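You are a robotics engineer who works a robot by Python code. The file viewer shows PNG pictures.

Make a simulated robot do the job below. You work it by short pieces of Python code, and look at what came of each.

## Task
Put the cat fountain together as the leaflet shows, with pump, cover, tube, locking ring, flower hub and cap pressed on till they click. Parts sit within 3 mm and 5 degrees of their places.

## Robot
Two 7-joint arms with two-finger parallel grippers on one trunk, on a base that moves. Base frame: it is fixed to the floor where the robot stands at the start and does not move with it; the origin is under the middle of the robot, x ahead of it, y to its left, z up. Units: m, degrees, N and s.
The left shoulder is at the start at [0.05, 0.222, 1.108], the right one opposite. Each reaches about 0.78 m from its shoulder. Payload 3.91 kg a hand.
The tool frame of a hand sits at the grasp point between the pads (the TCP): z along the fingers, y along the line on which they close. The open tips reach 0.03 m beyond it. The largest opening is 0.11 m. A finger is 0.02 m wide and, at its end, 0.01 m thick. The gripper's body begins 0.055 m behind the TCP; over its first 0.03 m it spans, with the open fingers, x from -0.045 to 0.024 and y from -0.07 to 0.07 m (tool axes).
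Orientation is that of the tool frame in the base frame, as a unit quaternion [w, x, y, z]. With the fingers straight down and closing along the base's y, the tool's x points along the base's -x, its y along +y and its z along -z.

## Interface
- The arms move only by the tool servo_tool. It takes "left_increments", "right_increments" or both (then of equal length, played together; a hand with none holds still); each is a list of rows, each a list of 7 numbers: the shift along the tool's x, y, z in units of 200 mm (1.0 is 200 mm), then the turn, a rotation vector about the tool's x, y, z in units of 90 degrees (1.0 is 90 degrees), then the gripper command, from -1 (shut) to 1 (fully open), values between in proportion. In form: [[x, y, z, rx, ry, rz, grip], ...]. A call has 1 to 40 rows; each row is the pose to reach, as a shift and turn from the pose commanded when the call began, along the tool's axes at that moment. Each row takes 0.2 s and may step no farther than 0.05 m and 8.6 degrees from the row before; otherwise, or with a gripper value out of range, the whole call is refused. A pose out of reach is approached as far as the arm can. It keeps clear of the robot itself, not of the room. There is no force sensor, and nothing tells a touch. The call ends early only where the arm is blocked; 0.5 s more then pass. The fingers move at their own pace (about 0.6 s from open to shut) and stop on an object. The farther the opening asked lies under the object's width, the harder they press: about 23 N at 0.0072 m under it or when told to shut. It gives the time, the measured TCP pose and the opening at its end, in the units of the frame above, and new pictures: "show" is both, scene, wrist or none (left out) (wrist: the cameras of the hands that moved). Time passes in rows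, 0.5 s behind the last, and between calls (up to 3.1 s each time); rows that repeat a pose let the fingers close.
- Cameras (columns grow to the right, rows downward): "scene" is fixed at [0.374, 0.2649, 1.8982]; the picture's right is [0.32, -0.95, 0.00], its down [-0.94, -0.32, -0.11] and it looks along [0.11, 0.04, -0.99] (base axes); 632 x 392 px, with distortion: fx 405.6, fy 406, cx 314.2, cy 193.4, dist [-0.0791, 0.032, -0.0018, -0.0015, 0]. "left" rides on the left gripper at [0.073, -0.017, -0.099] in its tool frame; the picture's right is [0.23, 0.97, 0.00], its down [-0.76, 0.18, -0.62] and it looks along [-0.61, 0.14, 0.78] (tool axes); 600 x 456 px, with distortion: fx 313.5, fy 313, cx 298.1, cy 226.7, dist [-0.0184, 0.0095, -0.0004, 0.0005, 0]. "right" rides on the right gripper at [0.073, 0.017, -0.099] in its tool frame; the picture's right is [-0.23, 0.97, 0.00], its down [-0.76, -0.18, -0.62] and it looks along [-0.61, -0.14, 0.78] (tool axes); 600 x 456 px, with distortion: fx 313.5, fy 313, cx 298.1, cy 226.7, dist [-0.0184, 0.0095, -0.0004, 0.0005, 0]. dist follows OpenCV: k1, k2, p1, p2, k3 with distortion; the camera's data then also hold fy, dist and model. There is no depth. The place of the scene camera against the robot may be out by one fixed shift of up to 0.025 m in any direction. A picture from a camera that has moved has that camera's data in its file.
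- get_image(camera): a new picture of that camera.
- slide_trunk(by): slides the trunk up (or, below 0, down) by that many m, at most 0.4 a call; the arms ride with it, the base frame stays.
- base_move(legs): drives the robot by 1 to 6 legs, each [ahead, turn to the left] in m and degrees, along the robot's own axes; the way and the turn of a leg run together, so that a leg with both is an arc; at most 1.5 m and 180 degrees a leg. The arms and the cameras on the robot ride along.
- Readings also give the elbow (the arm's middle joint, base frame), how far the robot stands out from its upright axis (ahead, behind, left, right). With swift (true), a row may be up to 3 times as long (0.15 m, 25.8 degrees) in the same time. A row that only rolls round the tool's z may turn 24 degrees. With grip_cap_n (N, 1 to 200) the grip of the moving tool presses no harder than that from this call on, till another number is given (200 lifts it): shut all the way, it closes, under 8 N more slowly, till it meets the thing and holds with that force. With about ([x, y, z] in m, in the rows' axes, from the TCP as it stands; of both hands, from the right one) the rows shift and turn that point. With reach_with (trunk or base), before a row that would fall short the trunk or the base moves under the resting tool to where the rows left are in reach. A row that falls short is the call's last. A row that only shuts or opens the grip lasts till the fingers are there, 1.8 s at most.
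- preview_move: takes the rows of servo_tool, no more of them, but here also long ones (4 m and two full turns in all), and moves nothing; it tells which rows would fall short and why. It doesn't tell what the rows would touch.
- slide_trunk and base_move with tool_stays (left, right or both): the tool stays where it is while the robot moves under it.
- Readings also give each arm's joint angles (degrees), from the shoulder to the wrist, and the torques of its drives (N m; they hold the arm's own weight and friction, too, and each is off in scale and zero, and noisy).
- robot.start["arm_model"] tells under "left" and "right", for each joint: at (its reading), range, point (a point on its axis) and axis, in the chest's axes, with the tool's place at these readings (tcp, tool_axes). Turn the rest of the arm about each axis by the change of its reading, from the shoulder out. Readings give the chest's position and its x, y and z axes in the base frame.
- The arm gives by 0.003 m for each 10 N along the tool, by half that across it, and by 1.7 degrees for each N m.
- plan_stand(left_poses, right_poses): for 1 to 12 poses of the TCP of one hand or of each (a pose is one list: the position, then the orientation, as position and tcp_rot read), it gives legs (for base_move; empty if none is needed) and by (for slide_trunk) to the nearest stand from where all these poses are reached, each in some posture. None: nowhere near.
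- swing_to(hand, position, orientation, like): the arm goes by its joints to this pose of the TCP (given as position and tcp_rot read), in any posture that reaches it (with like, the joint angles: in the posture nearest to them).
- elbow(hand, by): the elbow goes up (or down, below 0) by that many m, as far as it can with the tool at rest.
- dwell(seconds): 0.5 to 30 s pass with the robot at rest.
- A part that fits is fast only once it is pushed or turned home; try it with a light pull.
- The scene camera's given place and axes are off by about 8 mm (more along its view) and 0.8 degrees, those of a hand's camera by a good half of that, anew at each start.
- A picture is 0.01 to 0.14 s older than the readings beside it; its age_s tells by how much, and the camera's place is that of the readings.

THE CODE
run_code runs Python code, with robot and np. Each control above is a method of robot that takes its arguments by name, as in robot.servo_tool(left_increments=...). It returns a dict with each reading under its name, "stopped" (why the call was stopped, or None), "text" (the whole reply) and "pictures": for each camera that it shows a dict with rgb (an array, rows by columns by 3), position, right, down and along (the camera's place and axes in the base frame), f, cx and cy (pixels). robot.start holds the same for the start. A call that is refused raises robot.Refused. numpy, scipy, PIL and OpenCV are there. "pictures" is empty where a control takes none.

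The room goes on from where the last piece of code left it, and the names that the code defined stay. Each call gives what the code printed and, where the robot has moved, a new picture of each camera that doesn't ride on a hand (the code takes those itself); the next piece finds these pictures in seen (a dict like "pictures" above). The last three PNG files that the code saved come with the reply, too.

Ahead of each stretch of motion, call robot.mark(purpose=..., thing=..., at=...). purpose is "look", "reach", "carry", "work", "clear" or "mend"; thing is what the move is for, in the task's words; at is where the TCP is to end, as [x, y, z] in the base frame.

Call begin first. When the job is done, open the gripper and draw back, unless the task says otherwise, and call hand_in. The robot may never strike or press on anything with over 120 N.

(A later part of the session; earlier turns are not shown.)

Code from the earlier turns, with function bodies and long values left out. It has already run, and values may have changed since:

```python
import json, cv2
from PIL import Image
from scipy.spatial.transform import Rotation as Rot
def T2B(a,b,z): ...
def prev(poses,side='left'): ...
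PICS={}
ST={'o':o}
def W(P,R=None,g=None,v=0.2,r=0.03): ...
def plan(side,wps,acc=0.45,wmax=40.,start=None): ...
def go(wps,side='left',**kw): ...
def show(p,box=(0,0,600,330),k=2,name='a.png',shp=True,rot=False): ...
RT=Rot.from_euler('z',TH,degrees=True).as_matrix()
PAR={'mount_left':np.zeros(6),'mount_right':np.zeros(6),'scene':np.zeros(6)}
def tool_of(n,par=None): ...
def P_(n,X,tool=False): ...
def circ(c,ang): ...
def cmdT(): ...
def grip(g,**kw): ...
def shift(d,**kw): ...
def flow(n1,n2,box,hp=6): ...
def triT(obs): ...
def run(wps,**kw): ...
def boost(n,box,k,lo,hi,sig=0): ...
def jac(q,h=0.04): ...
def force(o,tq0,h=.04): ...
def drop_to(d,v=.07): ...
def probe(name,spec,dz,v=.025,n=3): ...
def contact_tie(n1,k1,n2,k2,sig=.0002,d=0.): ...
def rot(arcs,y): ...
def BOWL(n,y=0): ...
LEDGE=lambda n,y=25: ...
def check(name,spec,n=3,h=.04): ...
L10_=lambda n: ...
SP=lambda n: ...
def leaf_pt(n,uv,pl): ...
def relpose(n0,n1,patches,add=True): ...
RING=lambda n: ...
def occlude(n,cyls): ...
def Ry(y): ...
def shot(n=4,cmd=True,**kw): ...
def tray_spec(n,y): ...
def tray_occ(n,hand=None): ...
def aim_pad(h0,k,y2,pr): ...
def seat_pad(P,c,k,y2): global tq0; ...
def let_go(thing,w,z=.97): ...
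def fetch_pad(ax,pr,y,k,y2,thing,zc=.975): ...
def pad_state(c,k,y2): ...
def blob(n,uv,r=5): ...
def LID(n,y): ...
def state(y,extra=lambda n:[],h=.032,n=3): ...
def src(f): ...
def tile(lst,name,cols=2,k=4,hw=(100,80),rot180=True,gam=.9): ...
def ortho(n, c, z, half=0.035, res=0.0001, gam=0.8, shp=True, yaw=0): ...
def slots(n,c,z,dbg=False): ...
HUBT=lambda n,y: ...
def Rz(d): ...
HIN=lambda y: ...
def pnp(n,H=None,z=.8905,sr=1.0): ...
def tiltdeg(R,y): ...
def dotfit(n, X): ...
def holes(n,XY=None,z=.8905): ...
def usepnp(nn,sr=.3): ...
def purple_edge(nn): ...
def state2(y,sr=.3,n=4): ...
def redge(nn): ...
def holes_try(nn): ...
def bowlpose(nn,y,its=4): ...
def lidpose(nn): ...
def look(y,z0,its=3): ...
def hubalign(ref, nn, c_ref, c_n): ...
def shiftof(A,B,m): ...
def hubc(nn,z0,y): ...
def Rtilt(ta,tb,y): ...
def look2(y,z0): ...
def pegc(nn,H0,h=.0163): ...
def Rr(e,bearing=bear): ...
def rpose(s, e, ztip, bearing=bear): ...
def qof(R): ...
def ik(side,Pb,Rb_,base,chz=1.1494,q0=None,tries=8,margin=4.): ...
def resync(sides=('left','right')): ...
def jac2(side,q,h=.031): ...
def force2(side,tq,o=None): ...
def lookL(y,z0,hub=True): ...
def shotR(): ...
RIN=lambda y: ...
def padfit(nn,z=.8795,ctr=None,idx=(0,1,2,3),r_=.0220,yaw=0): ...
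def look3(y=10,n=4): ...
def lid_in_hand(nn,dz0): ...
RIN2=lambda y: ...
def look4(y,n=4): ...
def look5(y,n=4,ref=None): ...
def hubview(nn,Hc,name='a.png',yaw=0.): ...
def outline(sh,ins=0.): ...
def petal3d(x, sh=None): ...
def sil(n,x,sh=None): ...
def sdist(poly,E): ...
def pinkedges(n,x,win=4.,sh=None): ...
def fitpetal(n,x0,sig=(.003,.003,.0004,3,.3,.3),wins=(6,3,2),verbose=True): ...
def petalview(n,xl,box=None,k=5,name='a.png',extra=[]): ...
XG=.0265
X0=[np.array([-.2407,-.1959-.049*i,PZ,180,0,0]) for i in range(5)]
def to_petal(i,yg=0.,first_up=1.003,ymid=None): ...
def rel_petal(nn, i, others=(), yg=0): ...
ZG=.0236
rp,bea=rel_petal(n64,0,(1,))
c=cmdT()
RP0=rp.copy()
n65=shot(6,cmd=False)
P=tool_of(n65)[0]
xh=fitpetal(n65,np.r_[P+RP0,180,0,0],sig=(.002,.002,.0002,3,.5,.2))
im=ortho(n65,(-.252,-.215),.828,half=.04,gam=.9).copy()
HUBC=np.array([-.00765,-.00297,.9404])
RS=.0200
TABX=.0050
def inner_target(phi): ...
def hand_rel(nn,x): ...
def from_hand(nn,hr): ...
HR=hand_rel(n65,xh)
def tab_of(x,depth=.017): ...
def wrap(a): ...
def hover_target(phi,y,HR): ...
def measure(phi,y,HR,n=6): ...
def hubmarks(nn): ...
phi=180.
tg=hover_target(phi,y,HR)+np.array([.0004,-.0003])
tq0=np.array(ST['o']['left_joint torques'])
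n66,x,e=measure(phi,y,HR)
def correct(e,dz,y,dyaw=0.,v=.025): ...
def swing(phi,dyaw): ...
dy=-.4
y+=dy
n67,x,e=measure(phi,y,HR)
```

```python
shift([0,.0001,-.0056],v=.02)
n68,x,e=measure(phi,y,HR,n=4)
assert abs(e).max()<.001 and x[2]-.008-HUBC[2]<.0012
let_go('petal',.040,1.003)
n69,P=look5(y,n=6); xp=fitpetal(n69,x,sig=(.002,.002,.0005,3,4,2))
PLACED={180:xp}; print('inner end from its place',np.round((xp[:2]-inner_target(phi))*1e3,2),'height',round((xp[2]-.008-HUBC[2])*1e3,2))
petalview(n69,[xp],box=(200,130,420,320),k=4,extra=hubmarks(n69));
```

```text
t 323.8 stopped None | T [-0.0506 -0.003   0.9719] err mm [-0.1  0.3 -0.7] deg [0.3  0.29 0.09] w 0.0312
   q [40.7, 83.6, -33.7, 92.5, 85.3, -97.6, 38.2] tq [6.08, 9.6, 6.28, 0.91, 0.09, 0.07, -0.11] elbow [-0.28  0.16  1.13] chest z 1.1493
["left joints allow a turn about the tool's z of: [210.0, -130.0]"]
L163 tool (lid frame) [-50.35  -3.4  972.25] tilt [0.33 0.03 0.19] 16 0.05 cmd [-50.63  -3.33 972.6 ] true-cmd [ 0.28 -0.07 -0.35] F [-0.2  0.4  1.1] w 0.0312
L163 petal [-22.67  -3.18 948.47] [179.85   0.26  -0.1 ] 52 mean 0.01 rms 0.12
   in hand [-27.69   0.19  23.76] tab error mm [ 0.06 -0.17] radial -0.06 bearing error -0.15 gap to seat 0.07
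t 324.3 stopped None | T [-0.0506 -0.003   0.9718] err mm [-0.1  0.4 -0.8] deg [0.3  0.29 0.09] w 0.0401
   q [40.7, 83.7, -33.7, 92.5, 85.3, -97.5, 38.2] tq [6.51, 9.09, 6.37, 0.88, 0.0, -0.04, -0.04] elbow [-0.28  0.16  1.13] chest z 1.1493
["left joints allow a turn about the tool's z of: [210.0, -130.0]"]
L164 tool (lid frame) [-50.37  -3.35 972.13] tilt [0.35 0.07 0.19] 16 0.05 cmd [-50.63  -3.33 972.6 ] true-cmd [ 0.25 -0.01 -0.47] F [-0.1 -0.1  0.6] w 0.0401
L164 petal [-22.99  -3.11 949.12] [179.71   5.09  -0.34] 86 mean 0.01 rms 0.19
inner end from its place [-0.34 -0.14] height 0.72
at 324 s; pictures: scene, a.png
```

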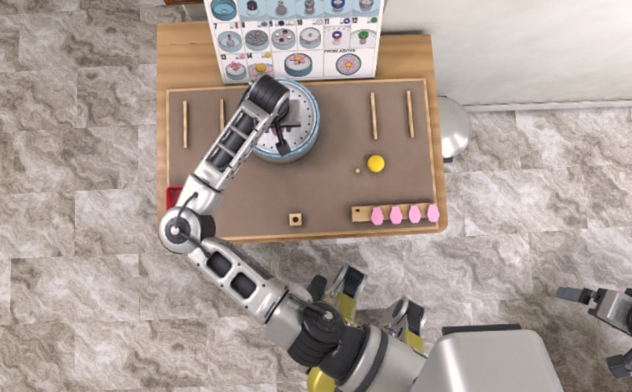

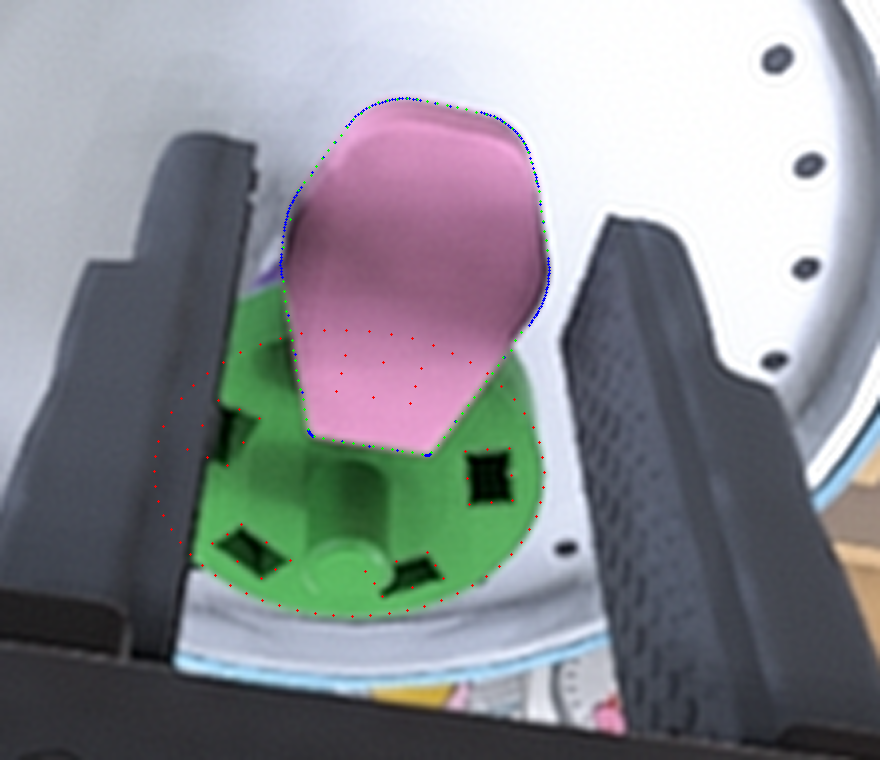

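```python
def pick_petal(i,yg=0.,y0=None):
    run(to_petal(i,yg,ymid=y0))
    oth=tuple(j for j in (i+1,) if j<5)
    nn=shot(4,cmd=False); rp,bea=rel_petal(nn,i,oth); print('hover',np.round(rp*1e3,2),round(bea,2))
    assert abs(rp[0]-XG)<.003 and abs(rp[1])<.003 and abs(wrap(bea-180))<3
    drop_to(np.r_[rp[0]-XG,rp[1]+.0002,rp[2]+ZG],v=.06)
    grip(-1)
    nn=shot(4,cmd=False); rp,bea=rel_petal(nn,i,oth); print('gripped',np.round(rp*1e3,2),round(bea,2),ST['o']['left_width'])
    x=np.r_[tool_of(nn)[0]+rp,bea,0,0]; petalview(nn,[x],box=(150,80,420,270),k=3)
    return hand_rel(nn,x)
def carry_petal(phi,y,HR,yg=0.):
    c=cmdT(); tg=hover_target(phi,y,HR); zs=HUBC[2]+.008+HR[0][2]
    robot.mark(purpose='carry',thing='petal',at=list(map(float,T2B(*tg,zs))))
    m=c[:2]*.45+tg*.55
    run([W(T2B(c[0],c[1],c[2]+.045),None,v=.07,r=.022),W(T2B(*m,1.002),Ry(yg+(y-yg)*.6),v=.2,r=.05),W(T2B(*tg,1.002),Ry(y),v=.18,r=.008),W(T2B(*tg,zs+.0150),Ry(y),v=.06)])
    global tq0; tq0=np.array(ST['o']['left_joint torques'])
    nn,x,e=measure(phi,y,HR); petalview(nn,[x],box=(200,130,420,320),k=4,extra=hubmarks(nn),name='b.png'); return nn,x,e
HR=pick_petal(1,0.,0.)
phi=252.; y=72.
nn,x,e=carry_petal(phi,y,HR)
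```

```text
t 327.6 stopped None | T [-0.267  -0.2445  0.8777] err mm [ 0.   0.4 -2.3] deg [ 0.27 -0.18 -0.31] w 0.0379
   q [48.9, 52.3, -63.0, 129.1, 66.5, -99.3, 101.2] tq [7.84, 2.58, 4.97, 2.41, -0.05, 0.13, -0.02] elbow [-0.23  0.04  1.03] chest z 1.1528
["left joints allow a turn about the tool's z of: [280.0, -80.0]"]
L165 petal [-240.58 -244.4   835.57] [179.92  -0.     0.  ] 84 mean -0.0 rms 0.12
L165 petal [-240.17 -293.32  834.96] [180.1   0.   -0. ] 66 mean -0.0 rms 0.12
L165 petal [-240.54 -244.39  835.49] [179.93   0.     0.  ] 83 mean 0.01 rms 0.12
hover [ 26.45  -0.24 -42.11] 179.93
t 328.5 stopped None | T [-0.2667 -0.2455  0.8606] err mm [ 0.8 -0.3 -0.9] deg [ 0.27 -0.18 -0.31] w 0.0379
   q [46.8, 52.2, -64.4, 127.8, 63.5, -97.0, 100.2] tq [7.7, 3.47, 5.15, 2.89, -0.05, 0.1, -0.12] elbow [-0.23  0.04  1.03] chest z 1.1528
["left joints allow a turn about the tool's z of: [280.0, -80.0]"]
t 329.0 stopped None | T [-0.2667 -0.2454  0.8604] err mm [ 0.7 -0.2 -1.1] deg [ 0.29 -0.3   0.28] w 0.031
   q [46.7, 52.2, -64.4, 127.8, 63.5, -97.1, 100.7] tq [8.03, 2.79, 5.23, 2.82, 0.04, 0.04, -0.11] elbow [-0.23  0.04  1.03] chest z 1.1528
["left joints allow a turn about the tool's z of: [280.0, -80.0]"]
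L166 petal [-240.27 -244.43  836.09] [179.96   0.    -0.  ] 52 mean -0.0 rms 0.15
L166 petal [-240.21 -293.67  835.8 ] [180.12   0.    -0.  ] 71 mean -0.0 rms 0.14
L166 petal [-240.2  -244.39  835.97] [180.01   0.    -0.  ] 52 mean 0.02 rms 0.15
gripped [ 26.93   0.06 -23.69] 180.01 0.031
t 332.3 stopped None | T [-0.0217 -0.0422  0.9858] err mm [-1.2  0.1 -1.4] deg [ 0.24  0.09 -0.16] w 0.031
   q [58.1, 73.2, -44.8, 84.7, 79.5, -103.5, 111.1] tq [8.26, 6.98, 6.21, 1.55, 0.02, 0.12, -0.04] elbow [-0.25  0.12  1.11] chest z 1.1542
["left joints allow a turn about the tool's z of: [280.0, -60.0]"]
L167 tool (lid frame) [-21.01 -41.82 986.85] tilt [ 0.29  0.02 -0.03] 17 0.04 cmd [-20.62 -42.7  987.24] true-cmd [-0.39  0.88 -0.39] F [0. 0. 0.] w 0.031
L167 petal [-12.53 -15.99 962.92] [-108.38    0.3     0.01] 45 mean -0.15 rms 0.45
   in hand [-27.08  -0.12  24.06] tab error mm [-0.24  1.34] radial -1.2 bearing error -0.38 gap to seat 14.52
at 332 s; pictures: scene, a.png, b.png
```

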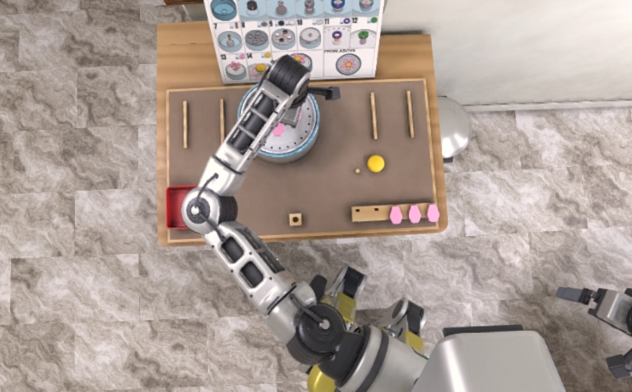

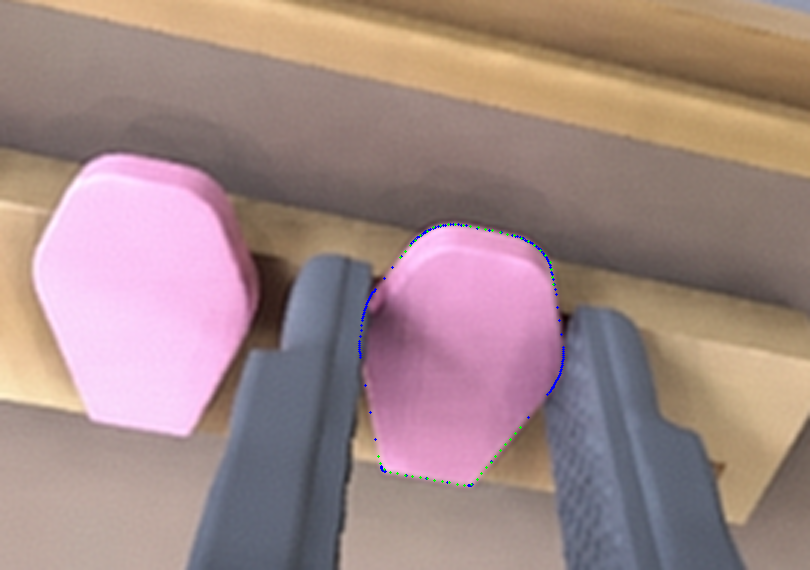

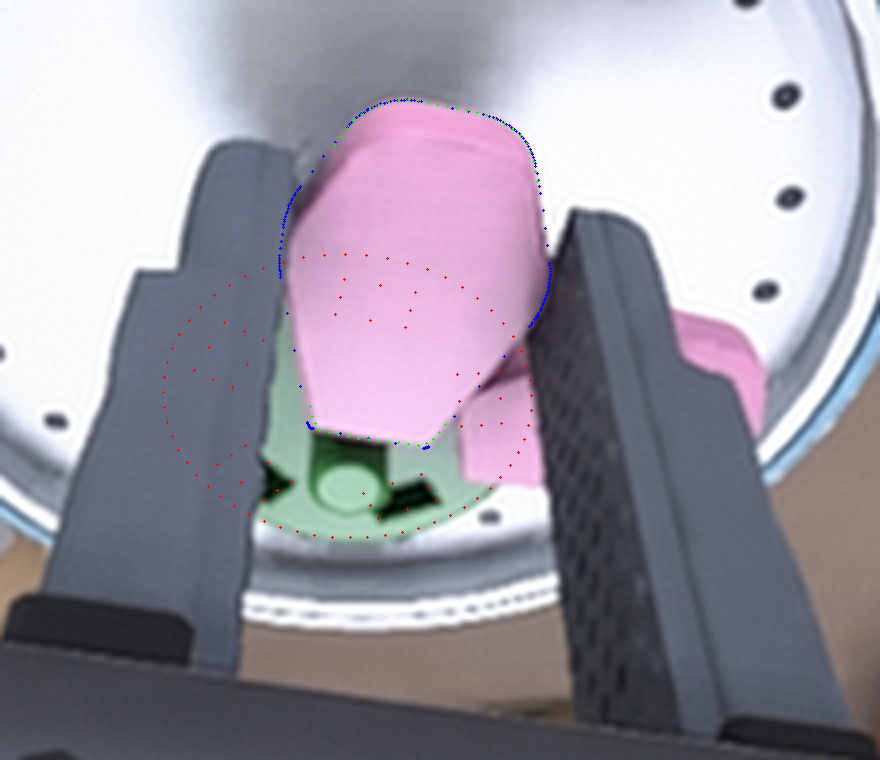

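```python
def hubortho(nn,gam=1.):
    a=ortho(nn,HUBC,HUBC[2],half=.032,gam=gam).copy(); cv2.circle(a,(320,320),278,(255,0,0),1)
    for an in (180,108,-108,36,-36):
        u=np.array([np.cos(np.radians(an)),np.sin(np.radians(an))]); v=np.array([-u[1],u[0]])
        pts=np.array([(RS*1e3+i*3.1)*u+j*5.1*v for i,j in ((-1,-1),(-1,1),(1,1),(1,-1))]); cv2.polylines(a,[np.round(320-10*pts[:,::-1]).astype(np.int32)],True,(255,0,0),1)
    cv2.putText(a,nn,(5,20),0,.7,(255,0,0),2); return a
Image.fromarray(np.vstack([np.hstack([hubortho('L154'),hubortho('L164')]),np.hstack([hubortho('L162'),hubortho(nn,1.5)])])).save('a.png')
```

```text
at 332 s; pictures: a.png
```

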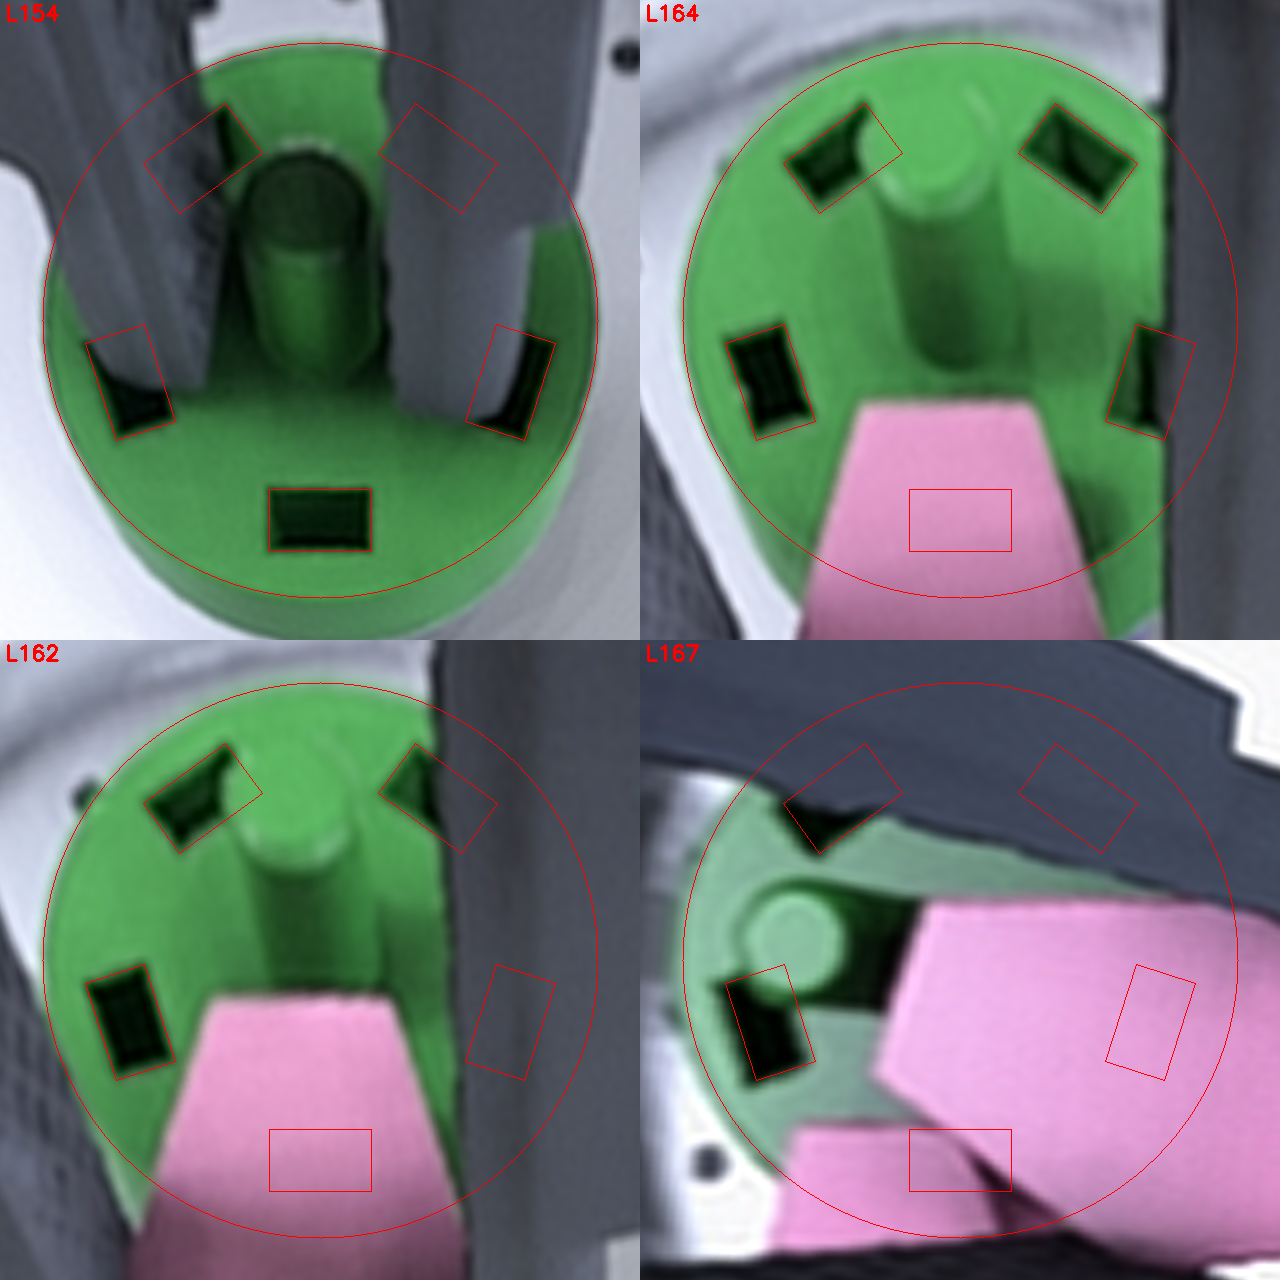

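```python
import inspect
print(cmdT())
print(HR, x, e, phi, y, nn)
print(PLACED)
```

```text
[-0.0206 -0.0427  0.9872]
(array([-0.0268, -0.0001,  0.0238]), array([[ 1.    ,  0.003 , -0.0055],
       [ 0.003 , -1.    ,  0.0012],
       [-0.0055, -0.0013, -1.    ]])) [  -0.0125   -0.016     0.9629 -108.3835    0.3031    0.0096] [-0.0002  0.0013] 252.0 72.0 L167
{180: array([ -0.023 ,  -0.0031,   0.9491, 179.7073,   5.0886,  -0.337 ])}
at 332 s; pictures: none, as the robot has not moved
```

```python
print([k for k in PICS.keys()][-14:])
a=hubortho('L167',gam=1.0)
import PIL.Image as I
I.fromarray(a).save('a.png')
petalview('L167',[x],box=(200,130,420,320),k=4,extra=hubmarks('L167'),name='b.png')
```

```text
['L154', 'L155', 'L156', 'L157', 'L158', 'L159', 'L160', 'L161', 'L162', 'L163', 'L164', 'L165', 'L166', 'L167']
at 332 s; pictures: a.png, b.png
```

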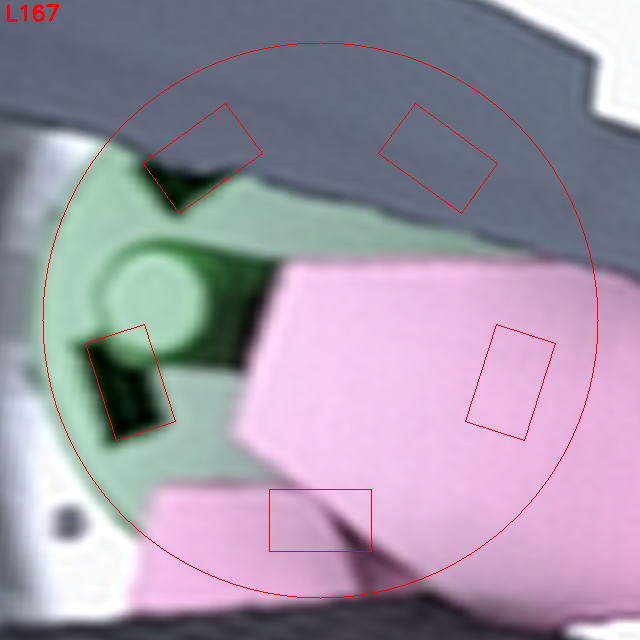

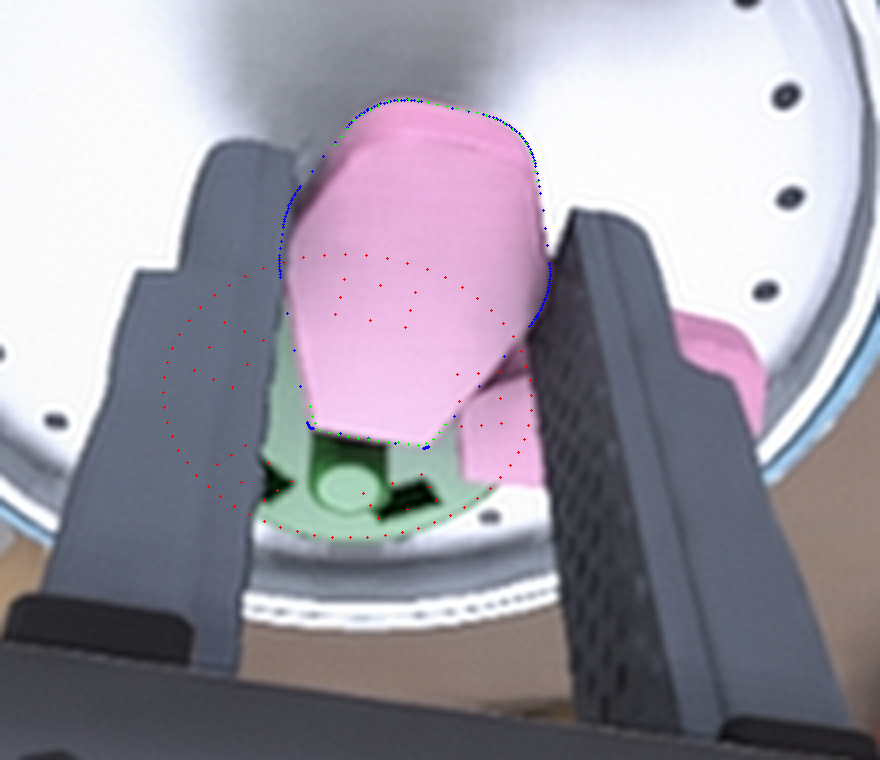

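```python
for n_ in ['L160','L161','L162','L163','L164','L165','L166','L167']:
    try:
        print(n_,'pose_'+n_ in PAR,np.round(tool_of(n_)[0]*1e3,1))
    except Exception as ex: print(n_,ex)
def pegortho(n_,z,half=.012):
    a=ortho(n_,HUBC,z,half=half,res=.00004,gam=1.).copy(); N=a.shape[0]; cv2.circle(a,(N//2,N//2),int(5.7/.04),(255,0,0),1); cv2.drawMarker(a,(N//2,N//2),(255,0,0)); cv2.putText(a,n_,(5,20),0,.7,(255,0,0),2); return a
ims=[pegortho(n_,.9567) for n_ in ['L160','L161','L163','L167']]
I.fromarray(np.vstack([np.hstack(ims[:2]),np.hstack(ims[2:])])).save('a.png')
```

```text
L160 True [-227.8 -163.   920.4]
L161 True [-49.5  -3.2 986.7]
L162 True [-50.4  -3.4 977.7]
L163 True [-50.4  -3.4 972.2]
L164 True [-50.4  -3.3 972.1]
L165 True [-267.  -244.2  877.6]
L166 True [-267.1 -244.4  859.7]
L167 True [-21.  -41.8 986.9]
at 332 s; pictures: a.png
```

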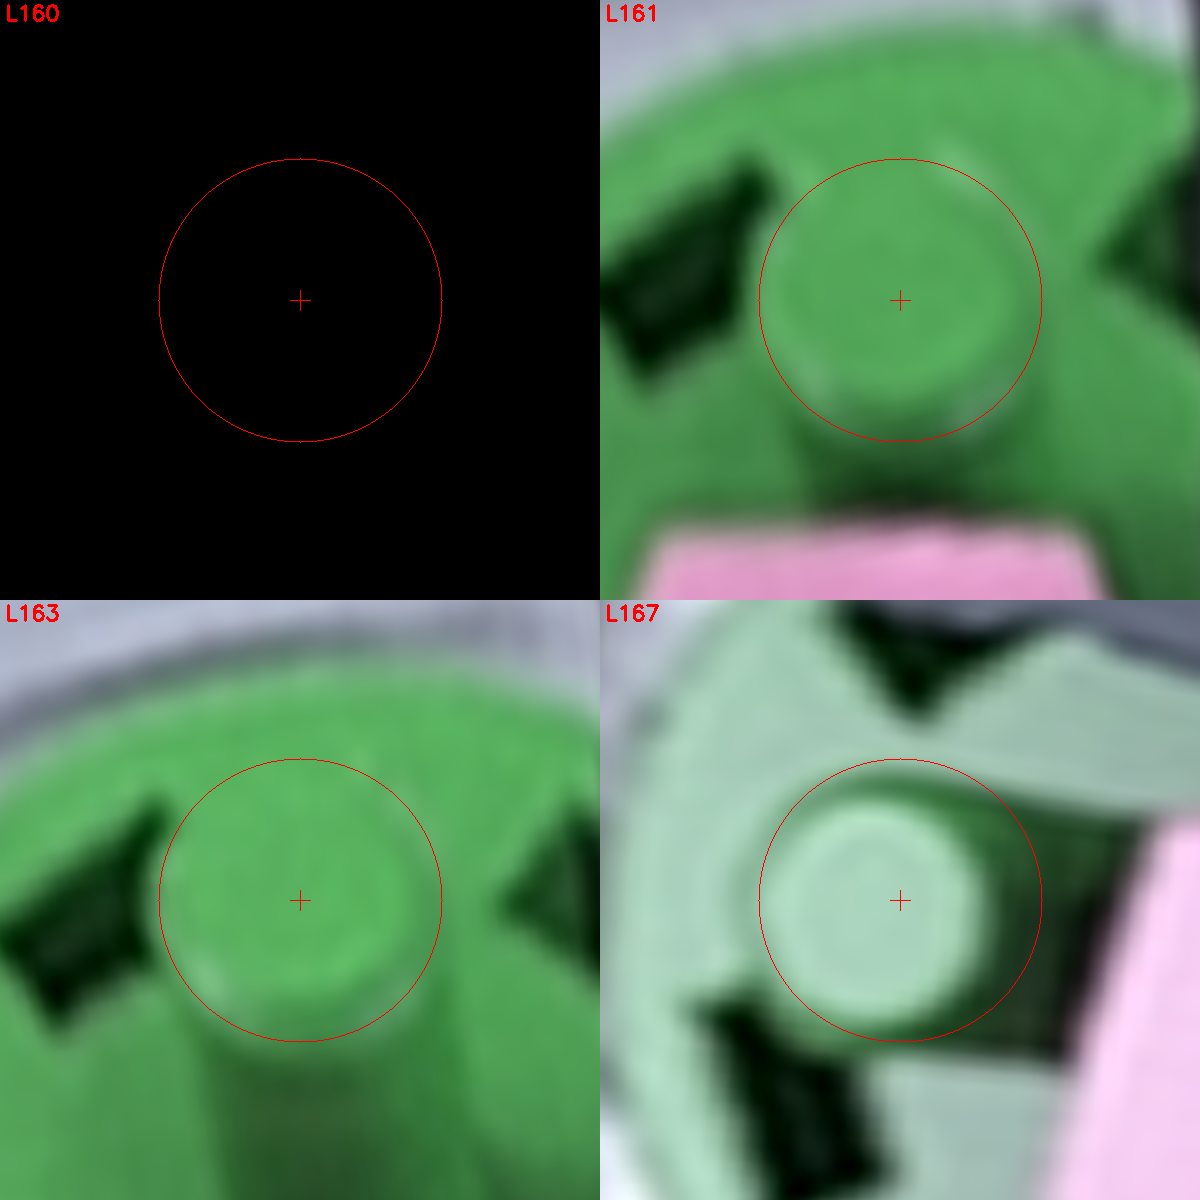

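```python
HUB0=np.array([-.00825,-.00295])
def sethub(y):
    global HUBC
    HUBC=np.r_[HUB0+Rz(y)@np.array([.0006,.00005]),.9404]
sethub(72.)
u=np.array([np.cos(np.radians(phi)),np.sin(np.radians(phi))]); e=tab_of(x)[:2]-(HUBC[:2]+RS*u); print(np.round(e*1e3,2))
robot.mark(purpose='carry',thing='petal',at=list(map(float,T2B(cmdT()[0]-e[0],cmdT()[1]-e[1],.9727))))
correct(e+swing(phi,.3),-.0088,y,dyaw=.3); y=72.3
nn,x,e=measure(phi,y,HR)
petalview(nn,[x],box=(200,130,420,320),k=4,extra=hubmarks(nn),name='b.png'); I.fromarray(hubortho(nn)).save('a.png')
```

```text
[0.22 0.74]
t 333.2 stopped None | T [-0.0206 -0.0425  0.9777] err mm [-0.3  0.9 -0.7] deg [ 0.32  0.01 -0.05] w 0.031
   q [56.9, 73.2, -45.0, 84.9, 79.4, -102.1, 111.7] tq [8.44, 6.69, 6.14, 1.85, 0.1, 0.13, -0.05] elbow [-0.25  0.12  1.11] chest z 1.1542
["left joints allow a turn about the tool's z of: [280.0, -60.0]"]
L168 tool (lid frame) [-21.07 -42.8  977.9 ] tilt [0.31 0.   0.14] 16 0.04 cmd [-20.73 -43.48 978.44] true-cmd [-0.34  0.68 -0.54] F [ 0.2  0.4 -0.2] w 0.031
L168 petal [-13.36 -16.75 953.97] [-106.94    0.3     0.04] 53 mean -0.1 rms 0.31
   in hand [-27.04   0.47  24.07] tab error mm [-0.49 -0.06] radial 0.21 bearing error 1.06 gap to seat 5.57
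at 333 s; pictures: scene, b.png, a.png
```

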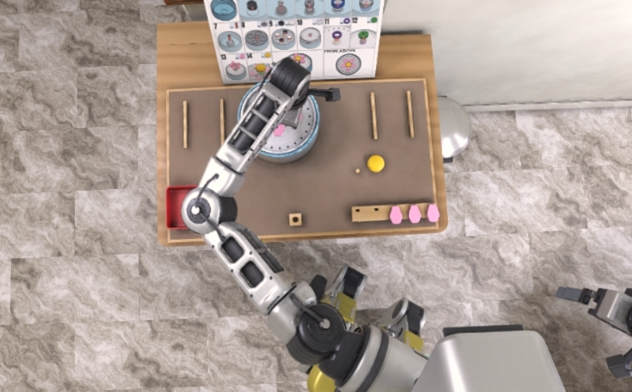

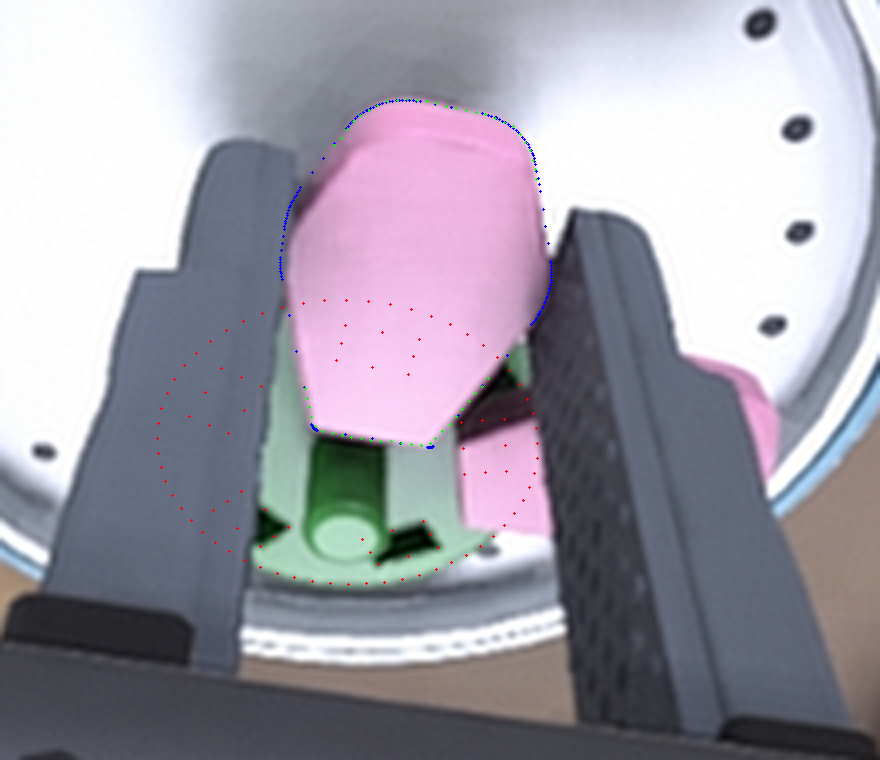

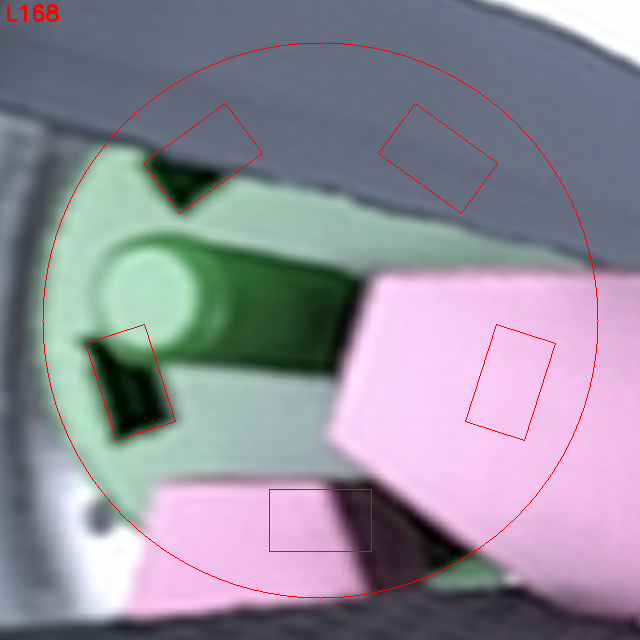

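```python
xh=from_hand(nn,HR); e=tab_of(xh)[:2]-(HUBC[:2]+RS*u); print(np.round(e*1e3,2),xh[3])
correct(e+.00015*u,-.0054,y,v=.02)
nn,P=look5(y,n=6); xh=from_hand(nn,HR); e=tab_of(xh)[:2]-(HUBC[:2]+RS*u); print('e',np.round(e*1e3,2),'gap',(xh[2]-.008-HUBC[2])*1e3)
print(flow('L168',nn,(275,160,335,235)))
petalview(nn,[xh],box=(200,130,420,320),k=4,extra=hubmarks(nn),name='b.png')
```

```text
[-0.17 -0.52] -107.73273746028984
t 333.9 stopped None | T [-0.0212 -0.0432  0.9727] err mm [-0.5 -0.7 -0.3] deg [0.16 0.01 0.03] w 0.031
   q [56.3, 73.4, -45.2, 84.8, 79.4, -101.3, 111.6] tq [8.34, 6.04, 6.12, 1.69, -0.06, 0.08, 0.02] elbow [-0.25  0.12  1.11] chest z 1.1542
["left joints allow a turn about the tool's z of: [280.0, -60.0]"]
L169 tool (lid frame) [-20.93 -42.17 973.25] tilt [0.29 0.03 0.15] 17 0.05 cmd [-20.51 -42.81 973.04] true-cmd [-0.42  0.64  0.21] F [-0.1 -0.1  0.3] w 0.031
e [-0.05  0.1 ] gap 1.1378766280488728
[-0.36  0.59  0.91]
at 334 s; pictures: scene, b.png
```

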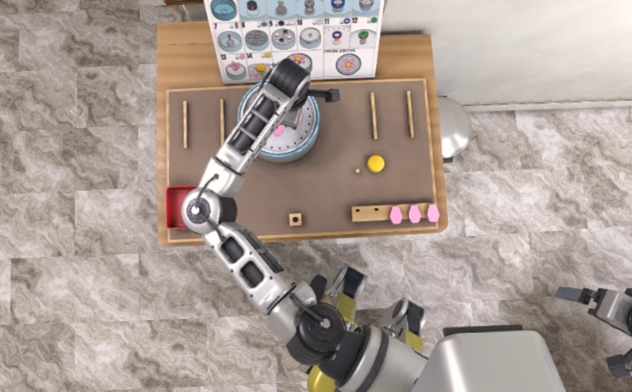

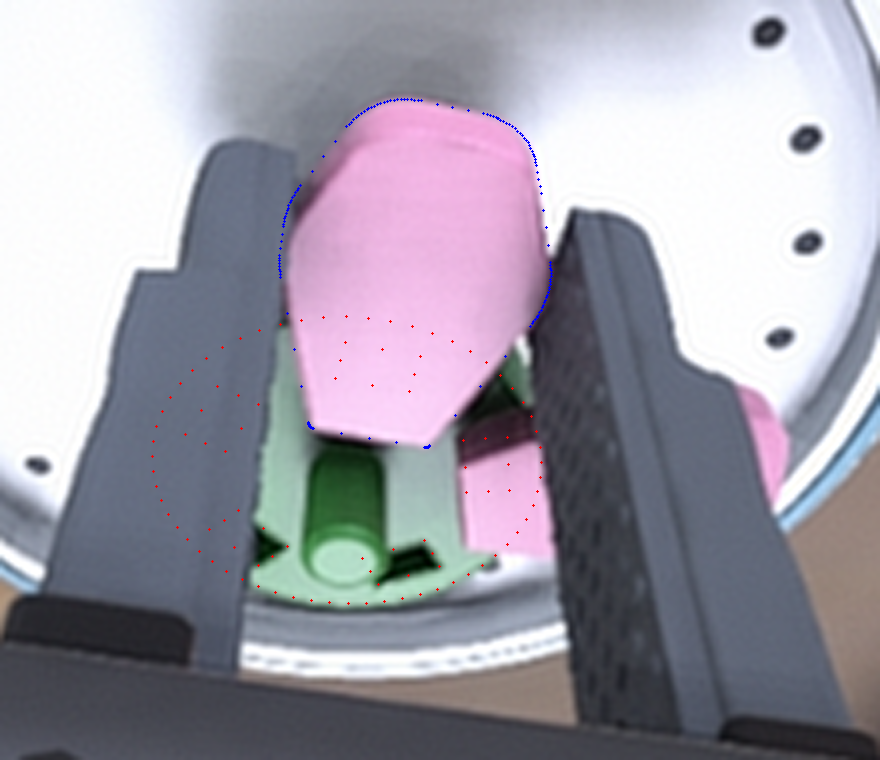

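```python
let_go('petal',.040,1.003)
nn,P=look5(y,n=6); x=fitpetal(nn,xh,sig=(.002,.002,.0005,3,4,2)); PLACED[252]=x
print('inner end vs target',np.round((x[:2]-inner_target(phi))*1e3,2))
petalview(nn,[x],box=(200,130,420,320),k=4,extra=hubmarks(nn),name='b.png')
```

```text
t 334.5 stopped None | T [-0.0212 -0.0432  0.9727] err mm [-0.5 -0.7 -0.3] deg [0.16 0.01 0.03] w 0.0401
   q [56.2, 73.4, -45.2, 84.9, 79.4, -101.3, 111.6] tq [8.54, 6.48, 6.2, 1.25, -0.03, 0.06, -0.03] elbow [-0.25  0.12  1.11] chest z 1.1542
["left joints allow a turn about the tool's z of: [280.0, -60.0]"]
L170 tool (lid frame) [-20.96 -42.23 973.21] tilt [0.28 0.02 0.14] 16 0.04 cmd [-20.51 -42.81 973.04] true-cmd [-0.45  0.58  0.17] F [ 0.  -0.3 -0. ] w 0.0401
L170 petal [-13.45 -16.88 948.99] [-107.78    6.37    0.71] 91 mean -0.08 rms 0.48
inner end vs target [-0.7  -0.25]
at 335 s; pictures: scene, b.png
```

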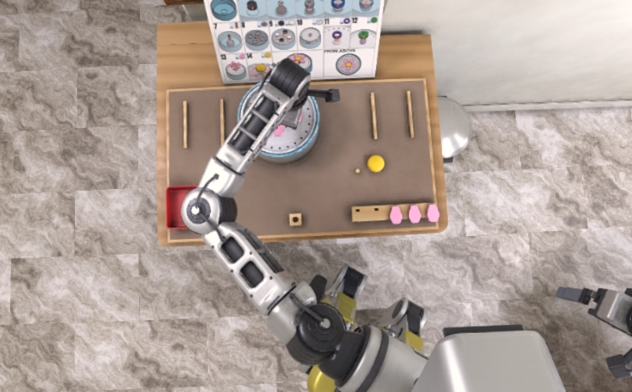

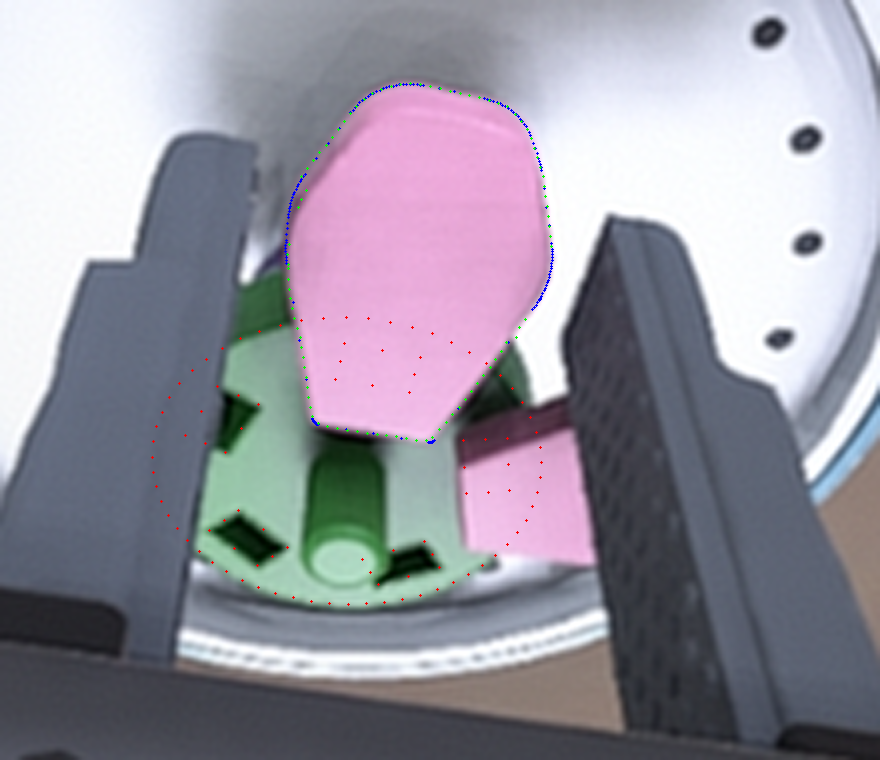

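```python
HR=pick_petal(2,0.,y0=72.3); print(HR)
```

```text
t 338.5 stopped None | T [-0.2673 -0.294   0.8799] err mm [-0.1 -0.2 -0.1] deg [0.3  0.29 0.16] w 0.0381
   q [55.6, 42.8, -68.1, 121.6, 67.5, -100.4, 104.6] tq [9.69, 2.37, 5.95, 2.25, 0.09, -0.02, -0.08] elbow [-0.21 -0.01  1.02] chest z 1.1508
["left joints allow a turn about the tool's z of: [280.0, -70.0]"]
L171 petal [-239.69 -294.35  835.94] [180.21  -0.     0.  ] 83 mean -0.0 rms 0.17
L171 petal [-239.4  -343.36  835.71] [180.04   0.     0.  ] 65 mean -0.0 rms 0.1
L171 petal [-239.67 -294.34  835.88] [180.21  -0.     0.  ] 83 mean 0.01 rms 0.17
hover [ 26.95  -0.28 -43.38] 180.21
t 339.4 stopped None | T [-0.2663 -0.2935  0.8586] err mm [ 0.2  0.6 -1.6] deg [0.3  0.29 0.16] w 0.0381
   q [53.5, 42.8, -69.6, 120.1, 64.6, -98.0, 103.5] tq [9.47, 2.25, 5.7, 2.81, -0.04, 0.07, -0.08] elbow [-0.22 -0.01  1.02] chest z 1.1508
["left joints allow a turn about the tool's z of: [280.0, -80.0]"]
t 340.0 stopped None | T [-0.2664 -0.2935  0.8586] err mm [ 0.2  0.5 -1.6] deg [0.3  0.29 0.16] w 0.0312
   q [53.5, 42.8, -69.5, 120.2, 64.6, -98.0, 103.5] tq [9.13, 2.08, 5.56, 2.7, 0.04, -0.03, -0.08] elbow [-0.22 -0.01  1.02] chest z 1.1508
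["left joints allow a turn about the tool's z of: [280.0, -80.0]"]
L172 petal [-239.26 -293.54  835.39] [180.35   0.    -0.  ] 51 mean -0.0 rms 0.11
L172 petal [-239.14 -342.92  835.1 ] [180.31   0.    -0.  ] 74 mean -0.01 rms 0.18
L172 petal [-239.3  -293.57  835.47] [180.32  -0.    -0.  ] 52 mean -0.01 rms 0.12
gripped [ 26.87   0.22 -23.01] 180.32 0.0312
(array([-0.0269,  0.    ,  0.0229]), array([[ 1.    , -0.0017,  0.0029],
       [-0.0017, -1.    ,  0.0041],
       [ 0.0029, -0.0041, -1.    ]]))
at 340 s; pictures: scene, a.png
```

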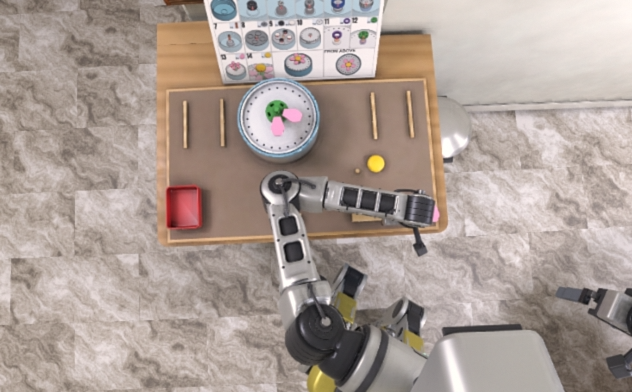

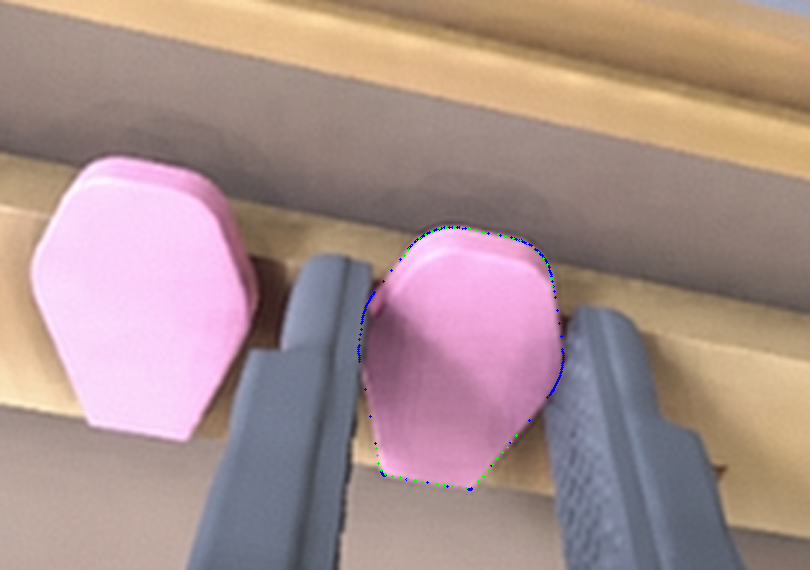

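```python
phi=108.; y=-72.; sethub(y)
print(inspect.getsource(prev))
c=cmdT(); tg=hover_target(phi,y,HR); zs=HUBC[2]+.008+HR[0][2]; m=c[:2]*.45+tg*.55
wp=[W(T2B(c[0],c[1],c[2]+.045),None,v=.07,r=.022),W(T2B(*m,1.002),Ry(y*.6),v=.2,r=.05),W(T2B(*tg,1.002),Ry(y),v=.18,r=.008),W(T2B(*tg,zs+.0150),Ry(y),v=.06)]
print(prev(wp))
print({k:np.round(v,3) for k,v in PAR.items() if not k.startswith('pose_') and ('leaf' in k.lower() or 'cap' in k.lower())})
```

```text
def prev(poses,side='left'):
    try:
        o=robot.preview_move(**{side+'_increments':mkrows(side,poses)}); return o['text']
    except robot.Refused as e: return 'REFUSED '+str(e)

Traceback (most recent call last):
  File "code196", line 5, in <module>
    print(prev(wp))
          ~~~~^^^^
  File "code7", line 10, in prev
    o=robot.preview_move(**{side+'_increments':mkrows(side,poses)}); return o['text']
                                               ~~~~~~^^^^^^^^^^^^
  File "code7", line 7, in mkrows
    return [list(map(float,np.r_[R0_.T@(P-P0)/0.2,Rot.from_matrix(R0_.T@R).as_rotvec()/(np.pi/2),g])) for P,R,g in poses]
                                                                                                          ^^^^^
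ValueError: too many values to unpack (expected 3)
at 340 s; pictures: none, as the robot has not moved
```

```python
ps=plan('left',wp); print(len(ps)); print(prev(ps))
print([k for k in PAR if not k.startswith('pose_')])
```

```text
17
every row is in reach
['mount_left', 'mount_right', 'scene', 'white1', 'white2', 'black1', 'black2', 'pump', 'imp', 'purple', 'trayhub', 'lidhub', 'tube', 'cage', 'cover', 'hub', 'cFL', 'cFR', 'finger', 'A_bowl', 'bowl_ro', 'seat_o', 'seat_i', 'A_pump', 'pump_h', 'pump_t', 'pump_s', 'pump_b', 'A_w1', 'A_w2', 'white_t', 'A_b1', 'A_b2', 'black_t', 'A_ring', 'ring_o', 'ring_i', 'A_tray', 'tray_ho', 'tray_hi', 'A_lid', 'lid_ho', 'lid_hi', 'A_hub', 'hub_t', 'A_blue', 'blue_o', 'blue_i', 'A_cage', 'cage_o', 'cage_i', 'cmdoff', 'A_axis', 'pumpin_h', 'pumpin_s', 'ledge_i', 'rim_i', 'mat', 'A_cov', 'cov_t', 'cov_b', 'cov_s', 'blue_ob', 'blue_ib', 'lid_r', 'covin_t', 'cage_ob', 'cage_ib', 'A_tube', 'tube_i', 'tube_o', 'tube_b', 'A_cap', 'cap_b', 'A_sl', 'sl_t', 'sl_b', 'A_sl2', 'sl_i', 'A_top', 'tubein_i', 'cagein_o', 'A_cg', 'A_pk0', 'A_pk1', 'A_pk2', 'A_pk3', 'pk_o', 'pk_i', 'tray_e', 'tray_hb', 'B_pk0', 'B_pk1', 'B_pk2', 'B_pk3', 'pkin_i', 'ring_b', 'A_lidin', 'lidin_r', 'lidin_ho']
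at 340 s; pictures: scene
```

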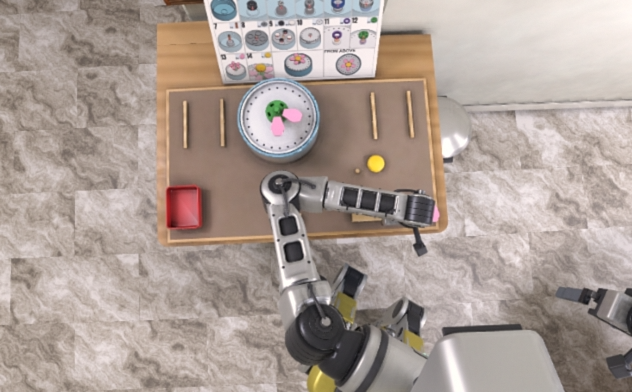

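```python
nn,x,e=carry_petal(phi,y,HR,0.)
I.fromarray(hubortho(nn)).save('a.png')
u=np.array([np.cos(np.radians(phi)),np.sin(np.radians(phi))]); xh=from_hand(nn,HR); print('by grip',np.round((tab_of(xh)[:2]-(HUBC[:2]+RS*u))*1e3,2),xh[3])
```

```text
t 343.8 stopped None | T [-0.0204  0.0351  0.9871] err mm [ 1.  -1.   0.8] deg [ 0.16 -0.2  -0.17] w 0.0312
   q [59.6, 83.9, -51.2, 81.3, 85.5, -97.9, -43.6] tq [6.57, 7.19, 6.38, 1.17, 0.04, 0.09, -0.02] elbow [-0.28  0.16  1.14] chest z 1.1512
["left joints allow a turn about the tool's z of: [120.0, -210.0]"]
L173 tool (lid frame) [-21.08  35.62 987.15] tilt [ 0.27 -0.24  0.02] 16 0.22 cmd [-21.    36.37 986.34] true-cmd [-0.08 -0.75  0.82] F [0. 0. 0.] w 0.0312
L173 petal [-12.53  10.   964.27] [107.93   0.09  -0.07] 52 mean 0.03 rms 0.14
   in hand [-27.08   0.09  22.8 ] tab error mm [ 0.16 -0.78] radial -0.79 bearing error -0.07 gap to seat 15.87
by grip [ 0.04 -0.63] 108.11455844988771
at 344 s; pictures: scene, b.png, a.png
```

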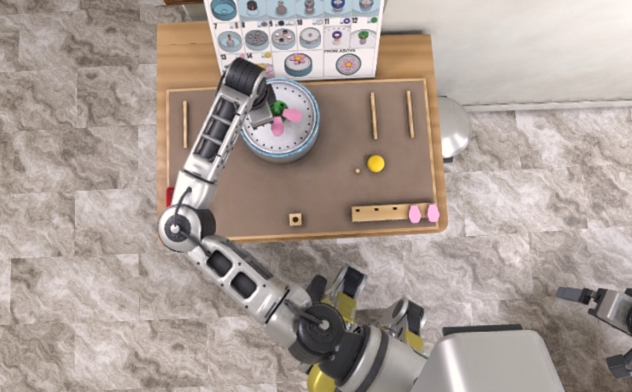

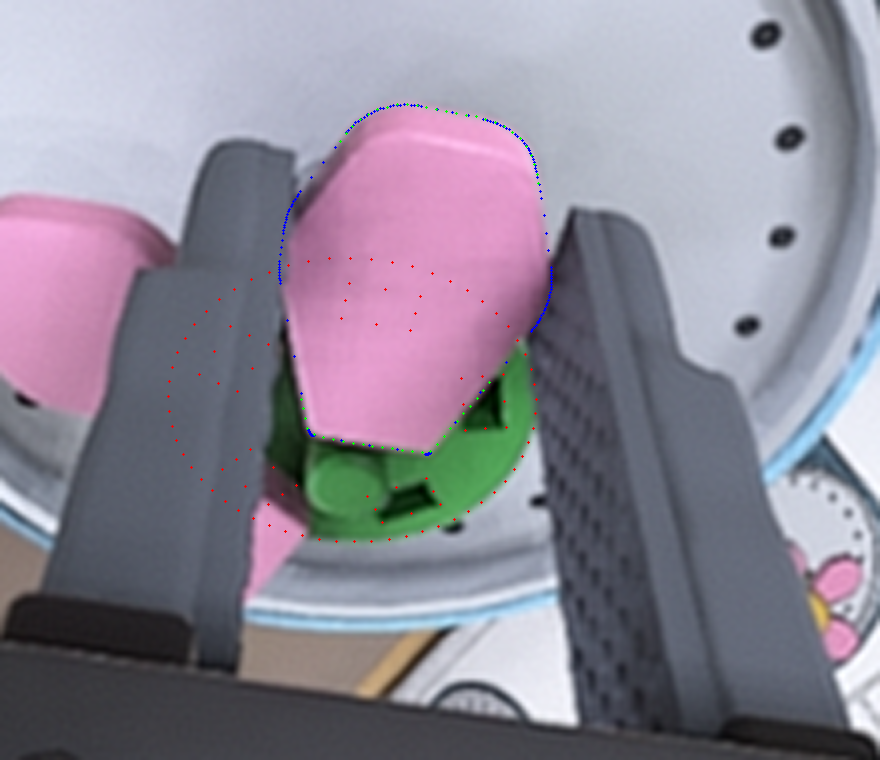

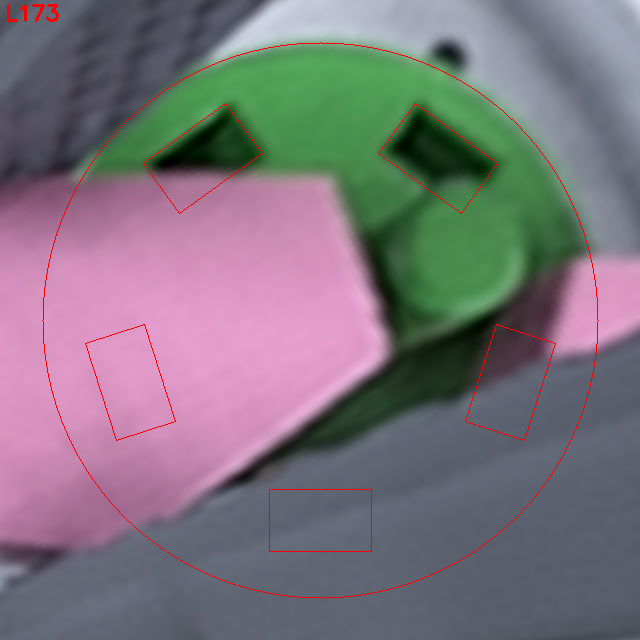

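```python
def tab_err(nn):
    xh=from_hand(nn,HR); u=np.array([np.cos(np.radians(phi)),np.sin(np.radians(phi))]); e=tab_of(xh)[:2]-(HUBC[:2]+RS*u)
    print('   tab error by grip',np.round(e*1e3,2),'radial',round(e@u*1e3,2),'bearing',round(wrap(xh[3]-phi),2),'gap',round((xh[2]-.008-HUBC[2])*1e3,2)); return xh,e
e0=(e+tab_err(nn)[1])/2
correct(e0+.00015*u,-.0100,y)
nn,x,e=measure(phi,y,HR); xh,eh=tab_err(nn)
petalview(nn,[x],box=(200,130,420,320),k=4,extra=hubmarks(nn),name='b.png'); I.fromarray(hubortho(nn)).save('a.png')
```

```text
tab error by grip [ 0.04 -0.63] radial -0.61 bearing 0.11 gap 15.73
t 344.7 stopped None | T [-0.0211  0.036   0.9765] err mm [ 0.3 -0.9  0.2] deg [ 0.16 -0.2  -0.17] w 0.0312
   q [58.3, 84.2, -51.8, 81.5, 85.8, -95.9, -43.5] tq [6.71, 7.7, 6.37, 0.97, 0.04, 0.06, -0.04] elbow [-0.28  0.16  1.14] chest z 1.1512
["left joints allow a turn about the tool's z of: [120.0, -210.0]"]
L174 tool (lid frame) [-21.13  35.97 976.91] tilt [ 0.09 -0.23  0.07] 14 0.04 cmd [-21.05  36.94 976.34] true-cmd [-0.08 -0.96  0.57] F [ 0.1 -0.2 -0.4] w 0.0312
L174 petal [-12.59  10.24 954.06] [107.91   0.3    0.  ] 52 mean 0.02 rms 0.12
   in hand [-27.12   0.04  22.84] tab error mm [ 0.1 -0.6] radial -0.6 bearing error -0.09 gap to seat 5.66
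   tab error by grip [-0.   -0.39] radial -0.37 bearing 0.16 gap 5.56
at 345 s; pictures: scene, b.png, a.png
```

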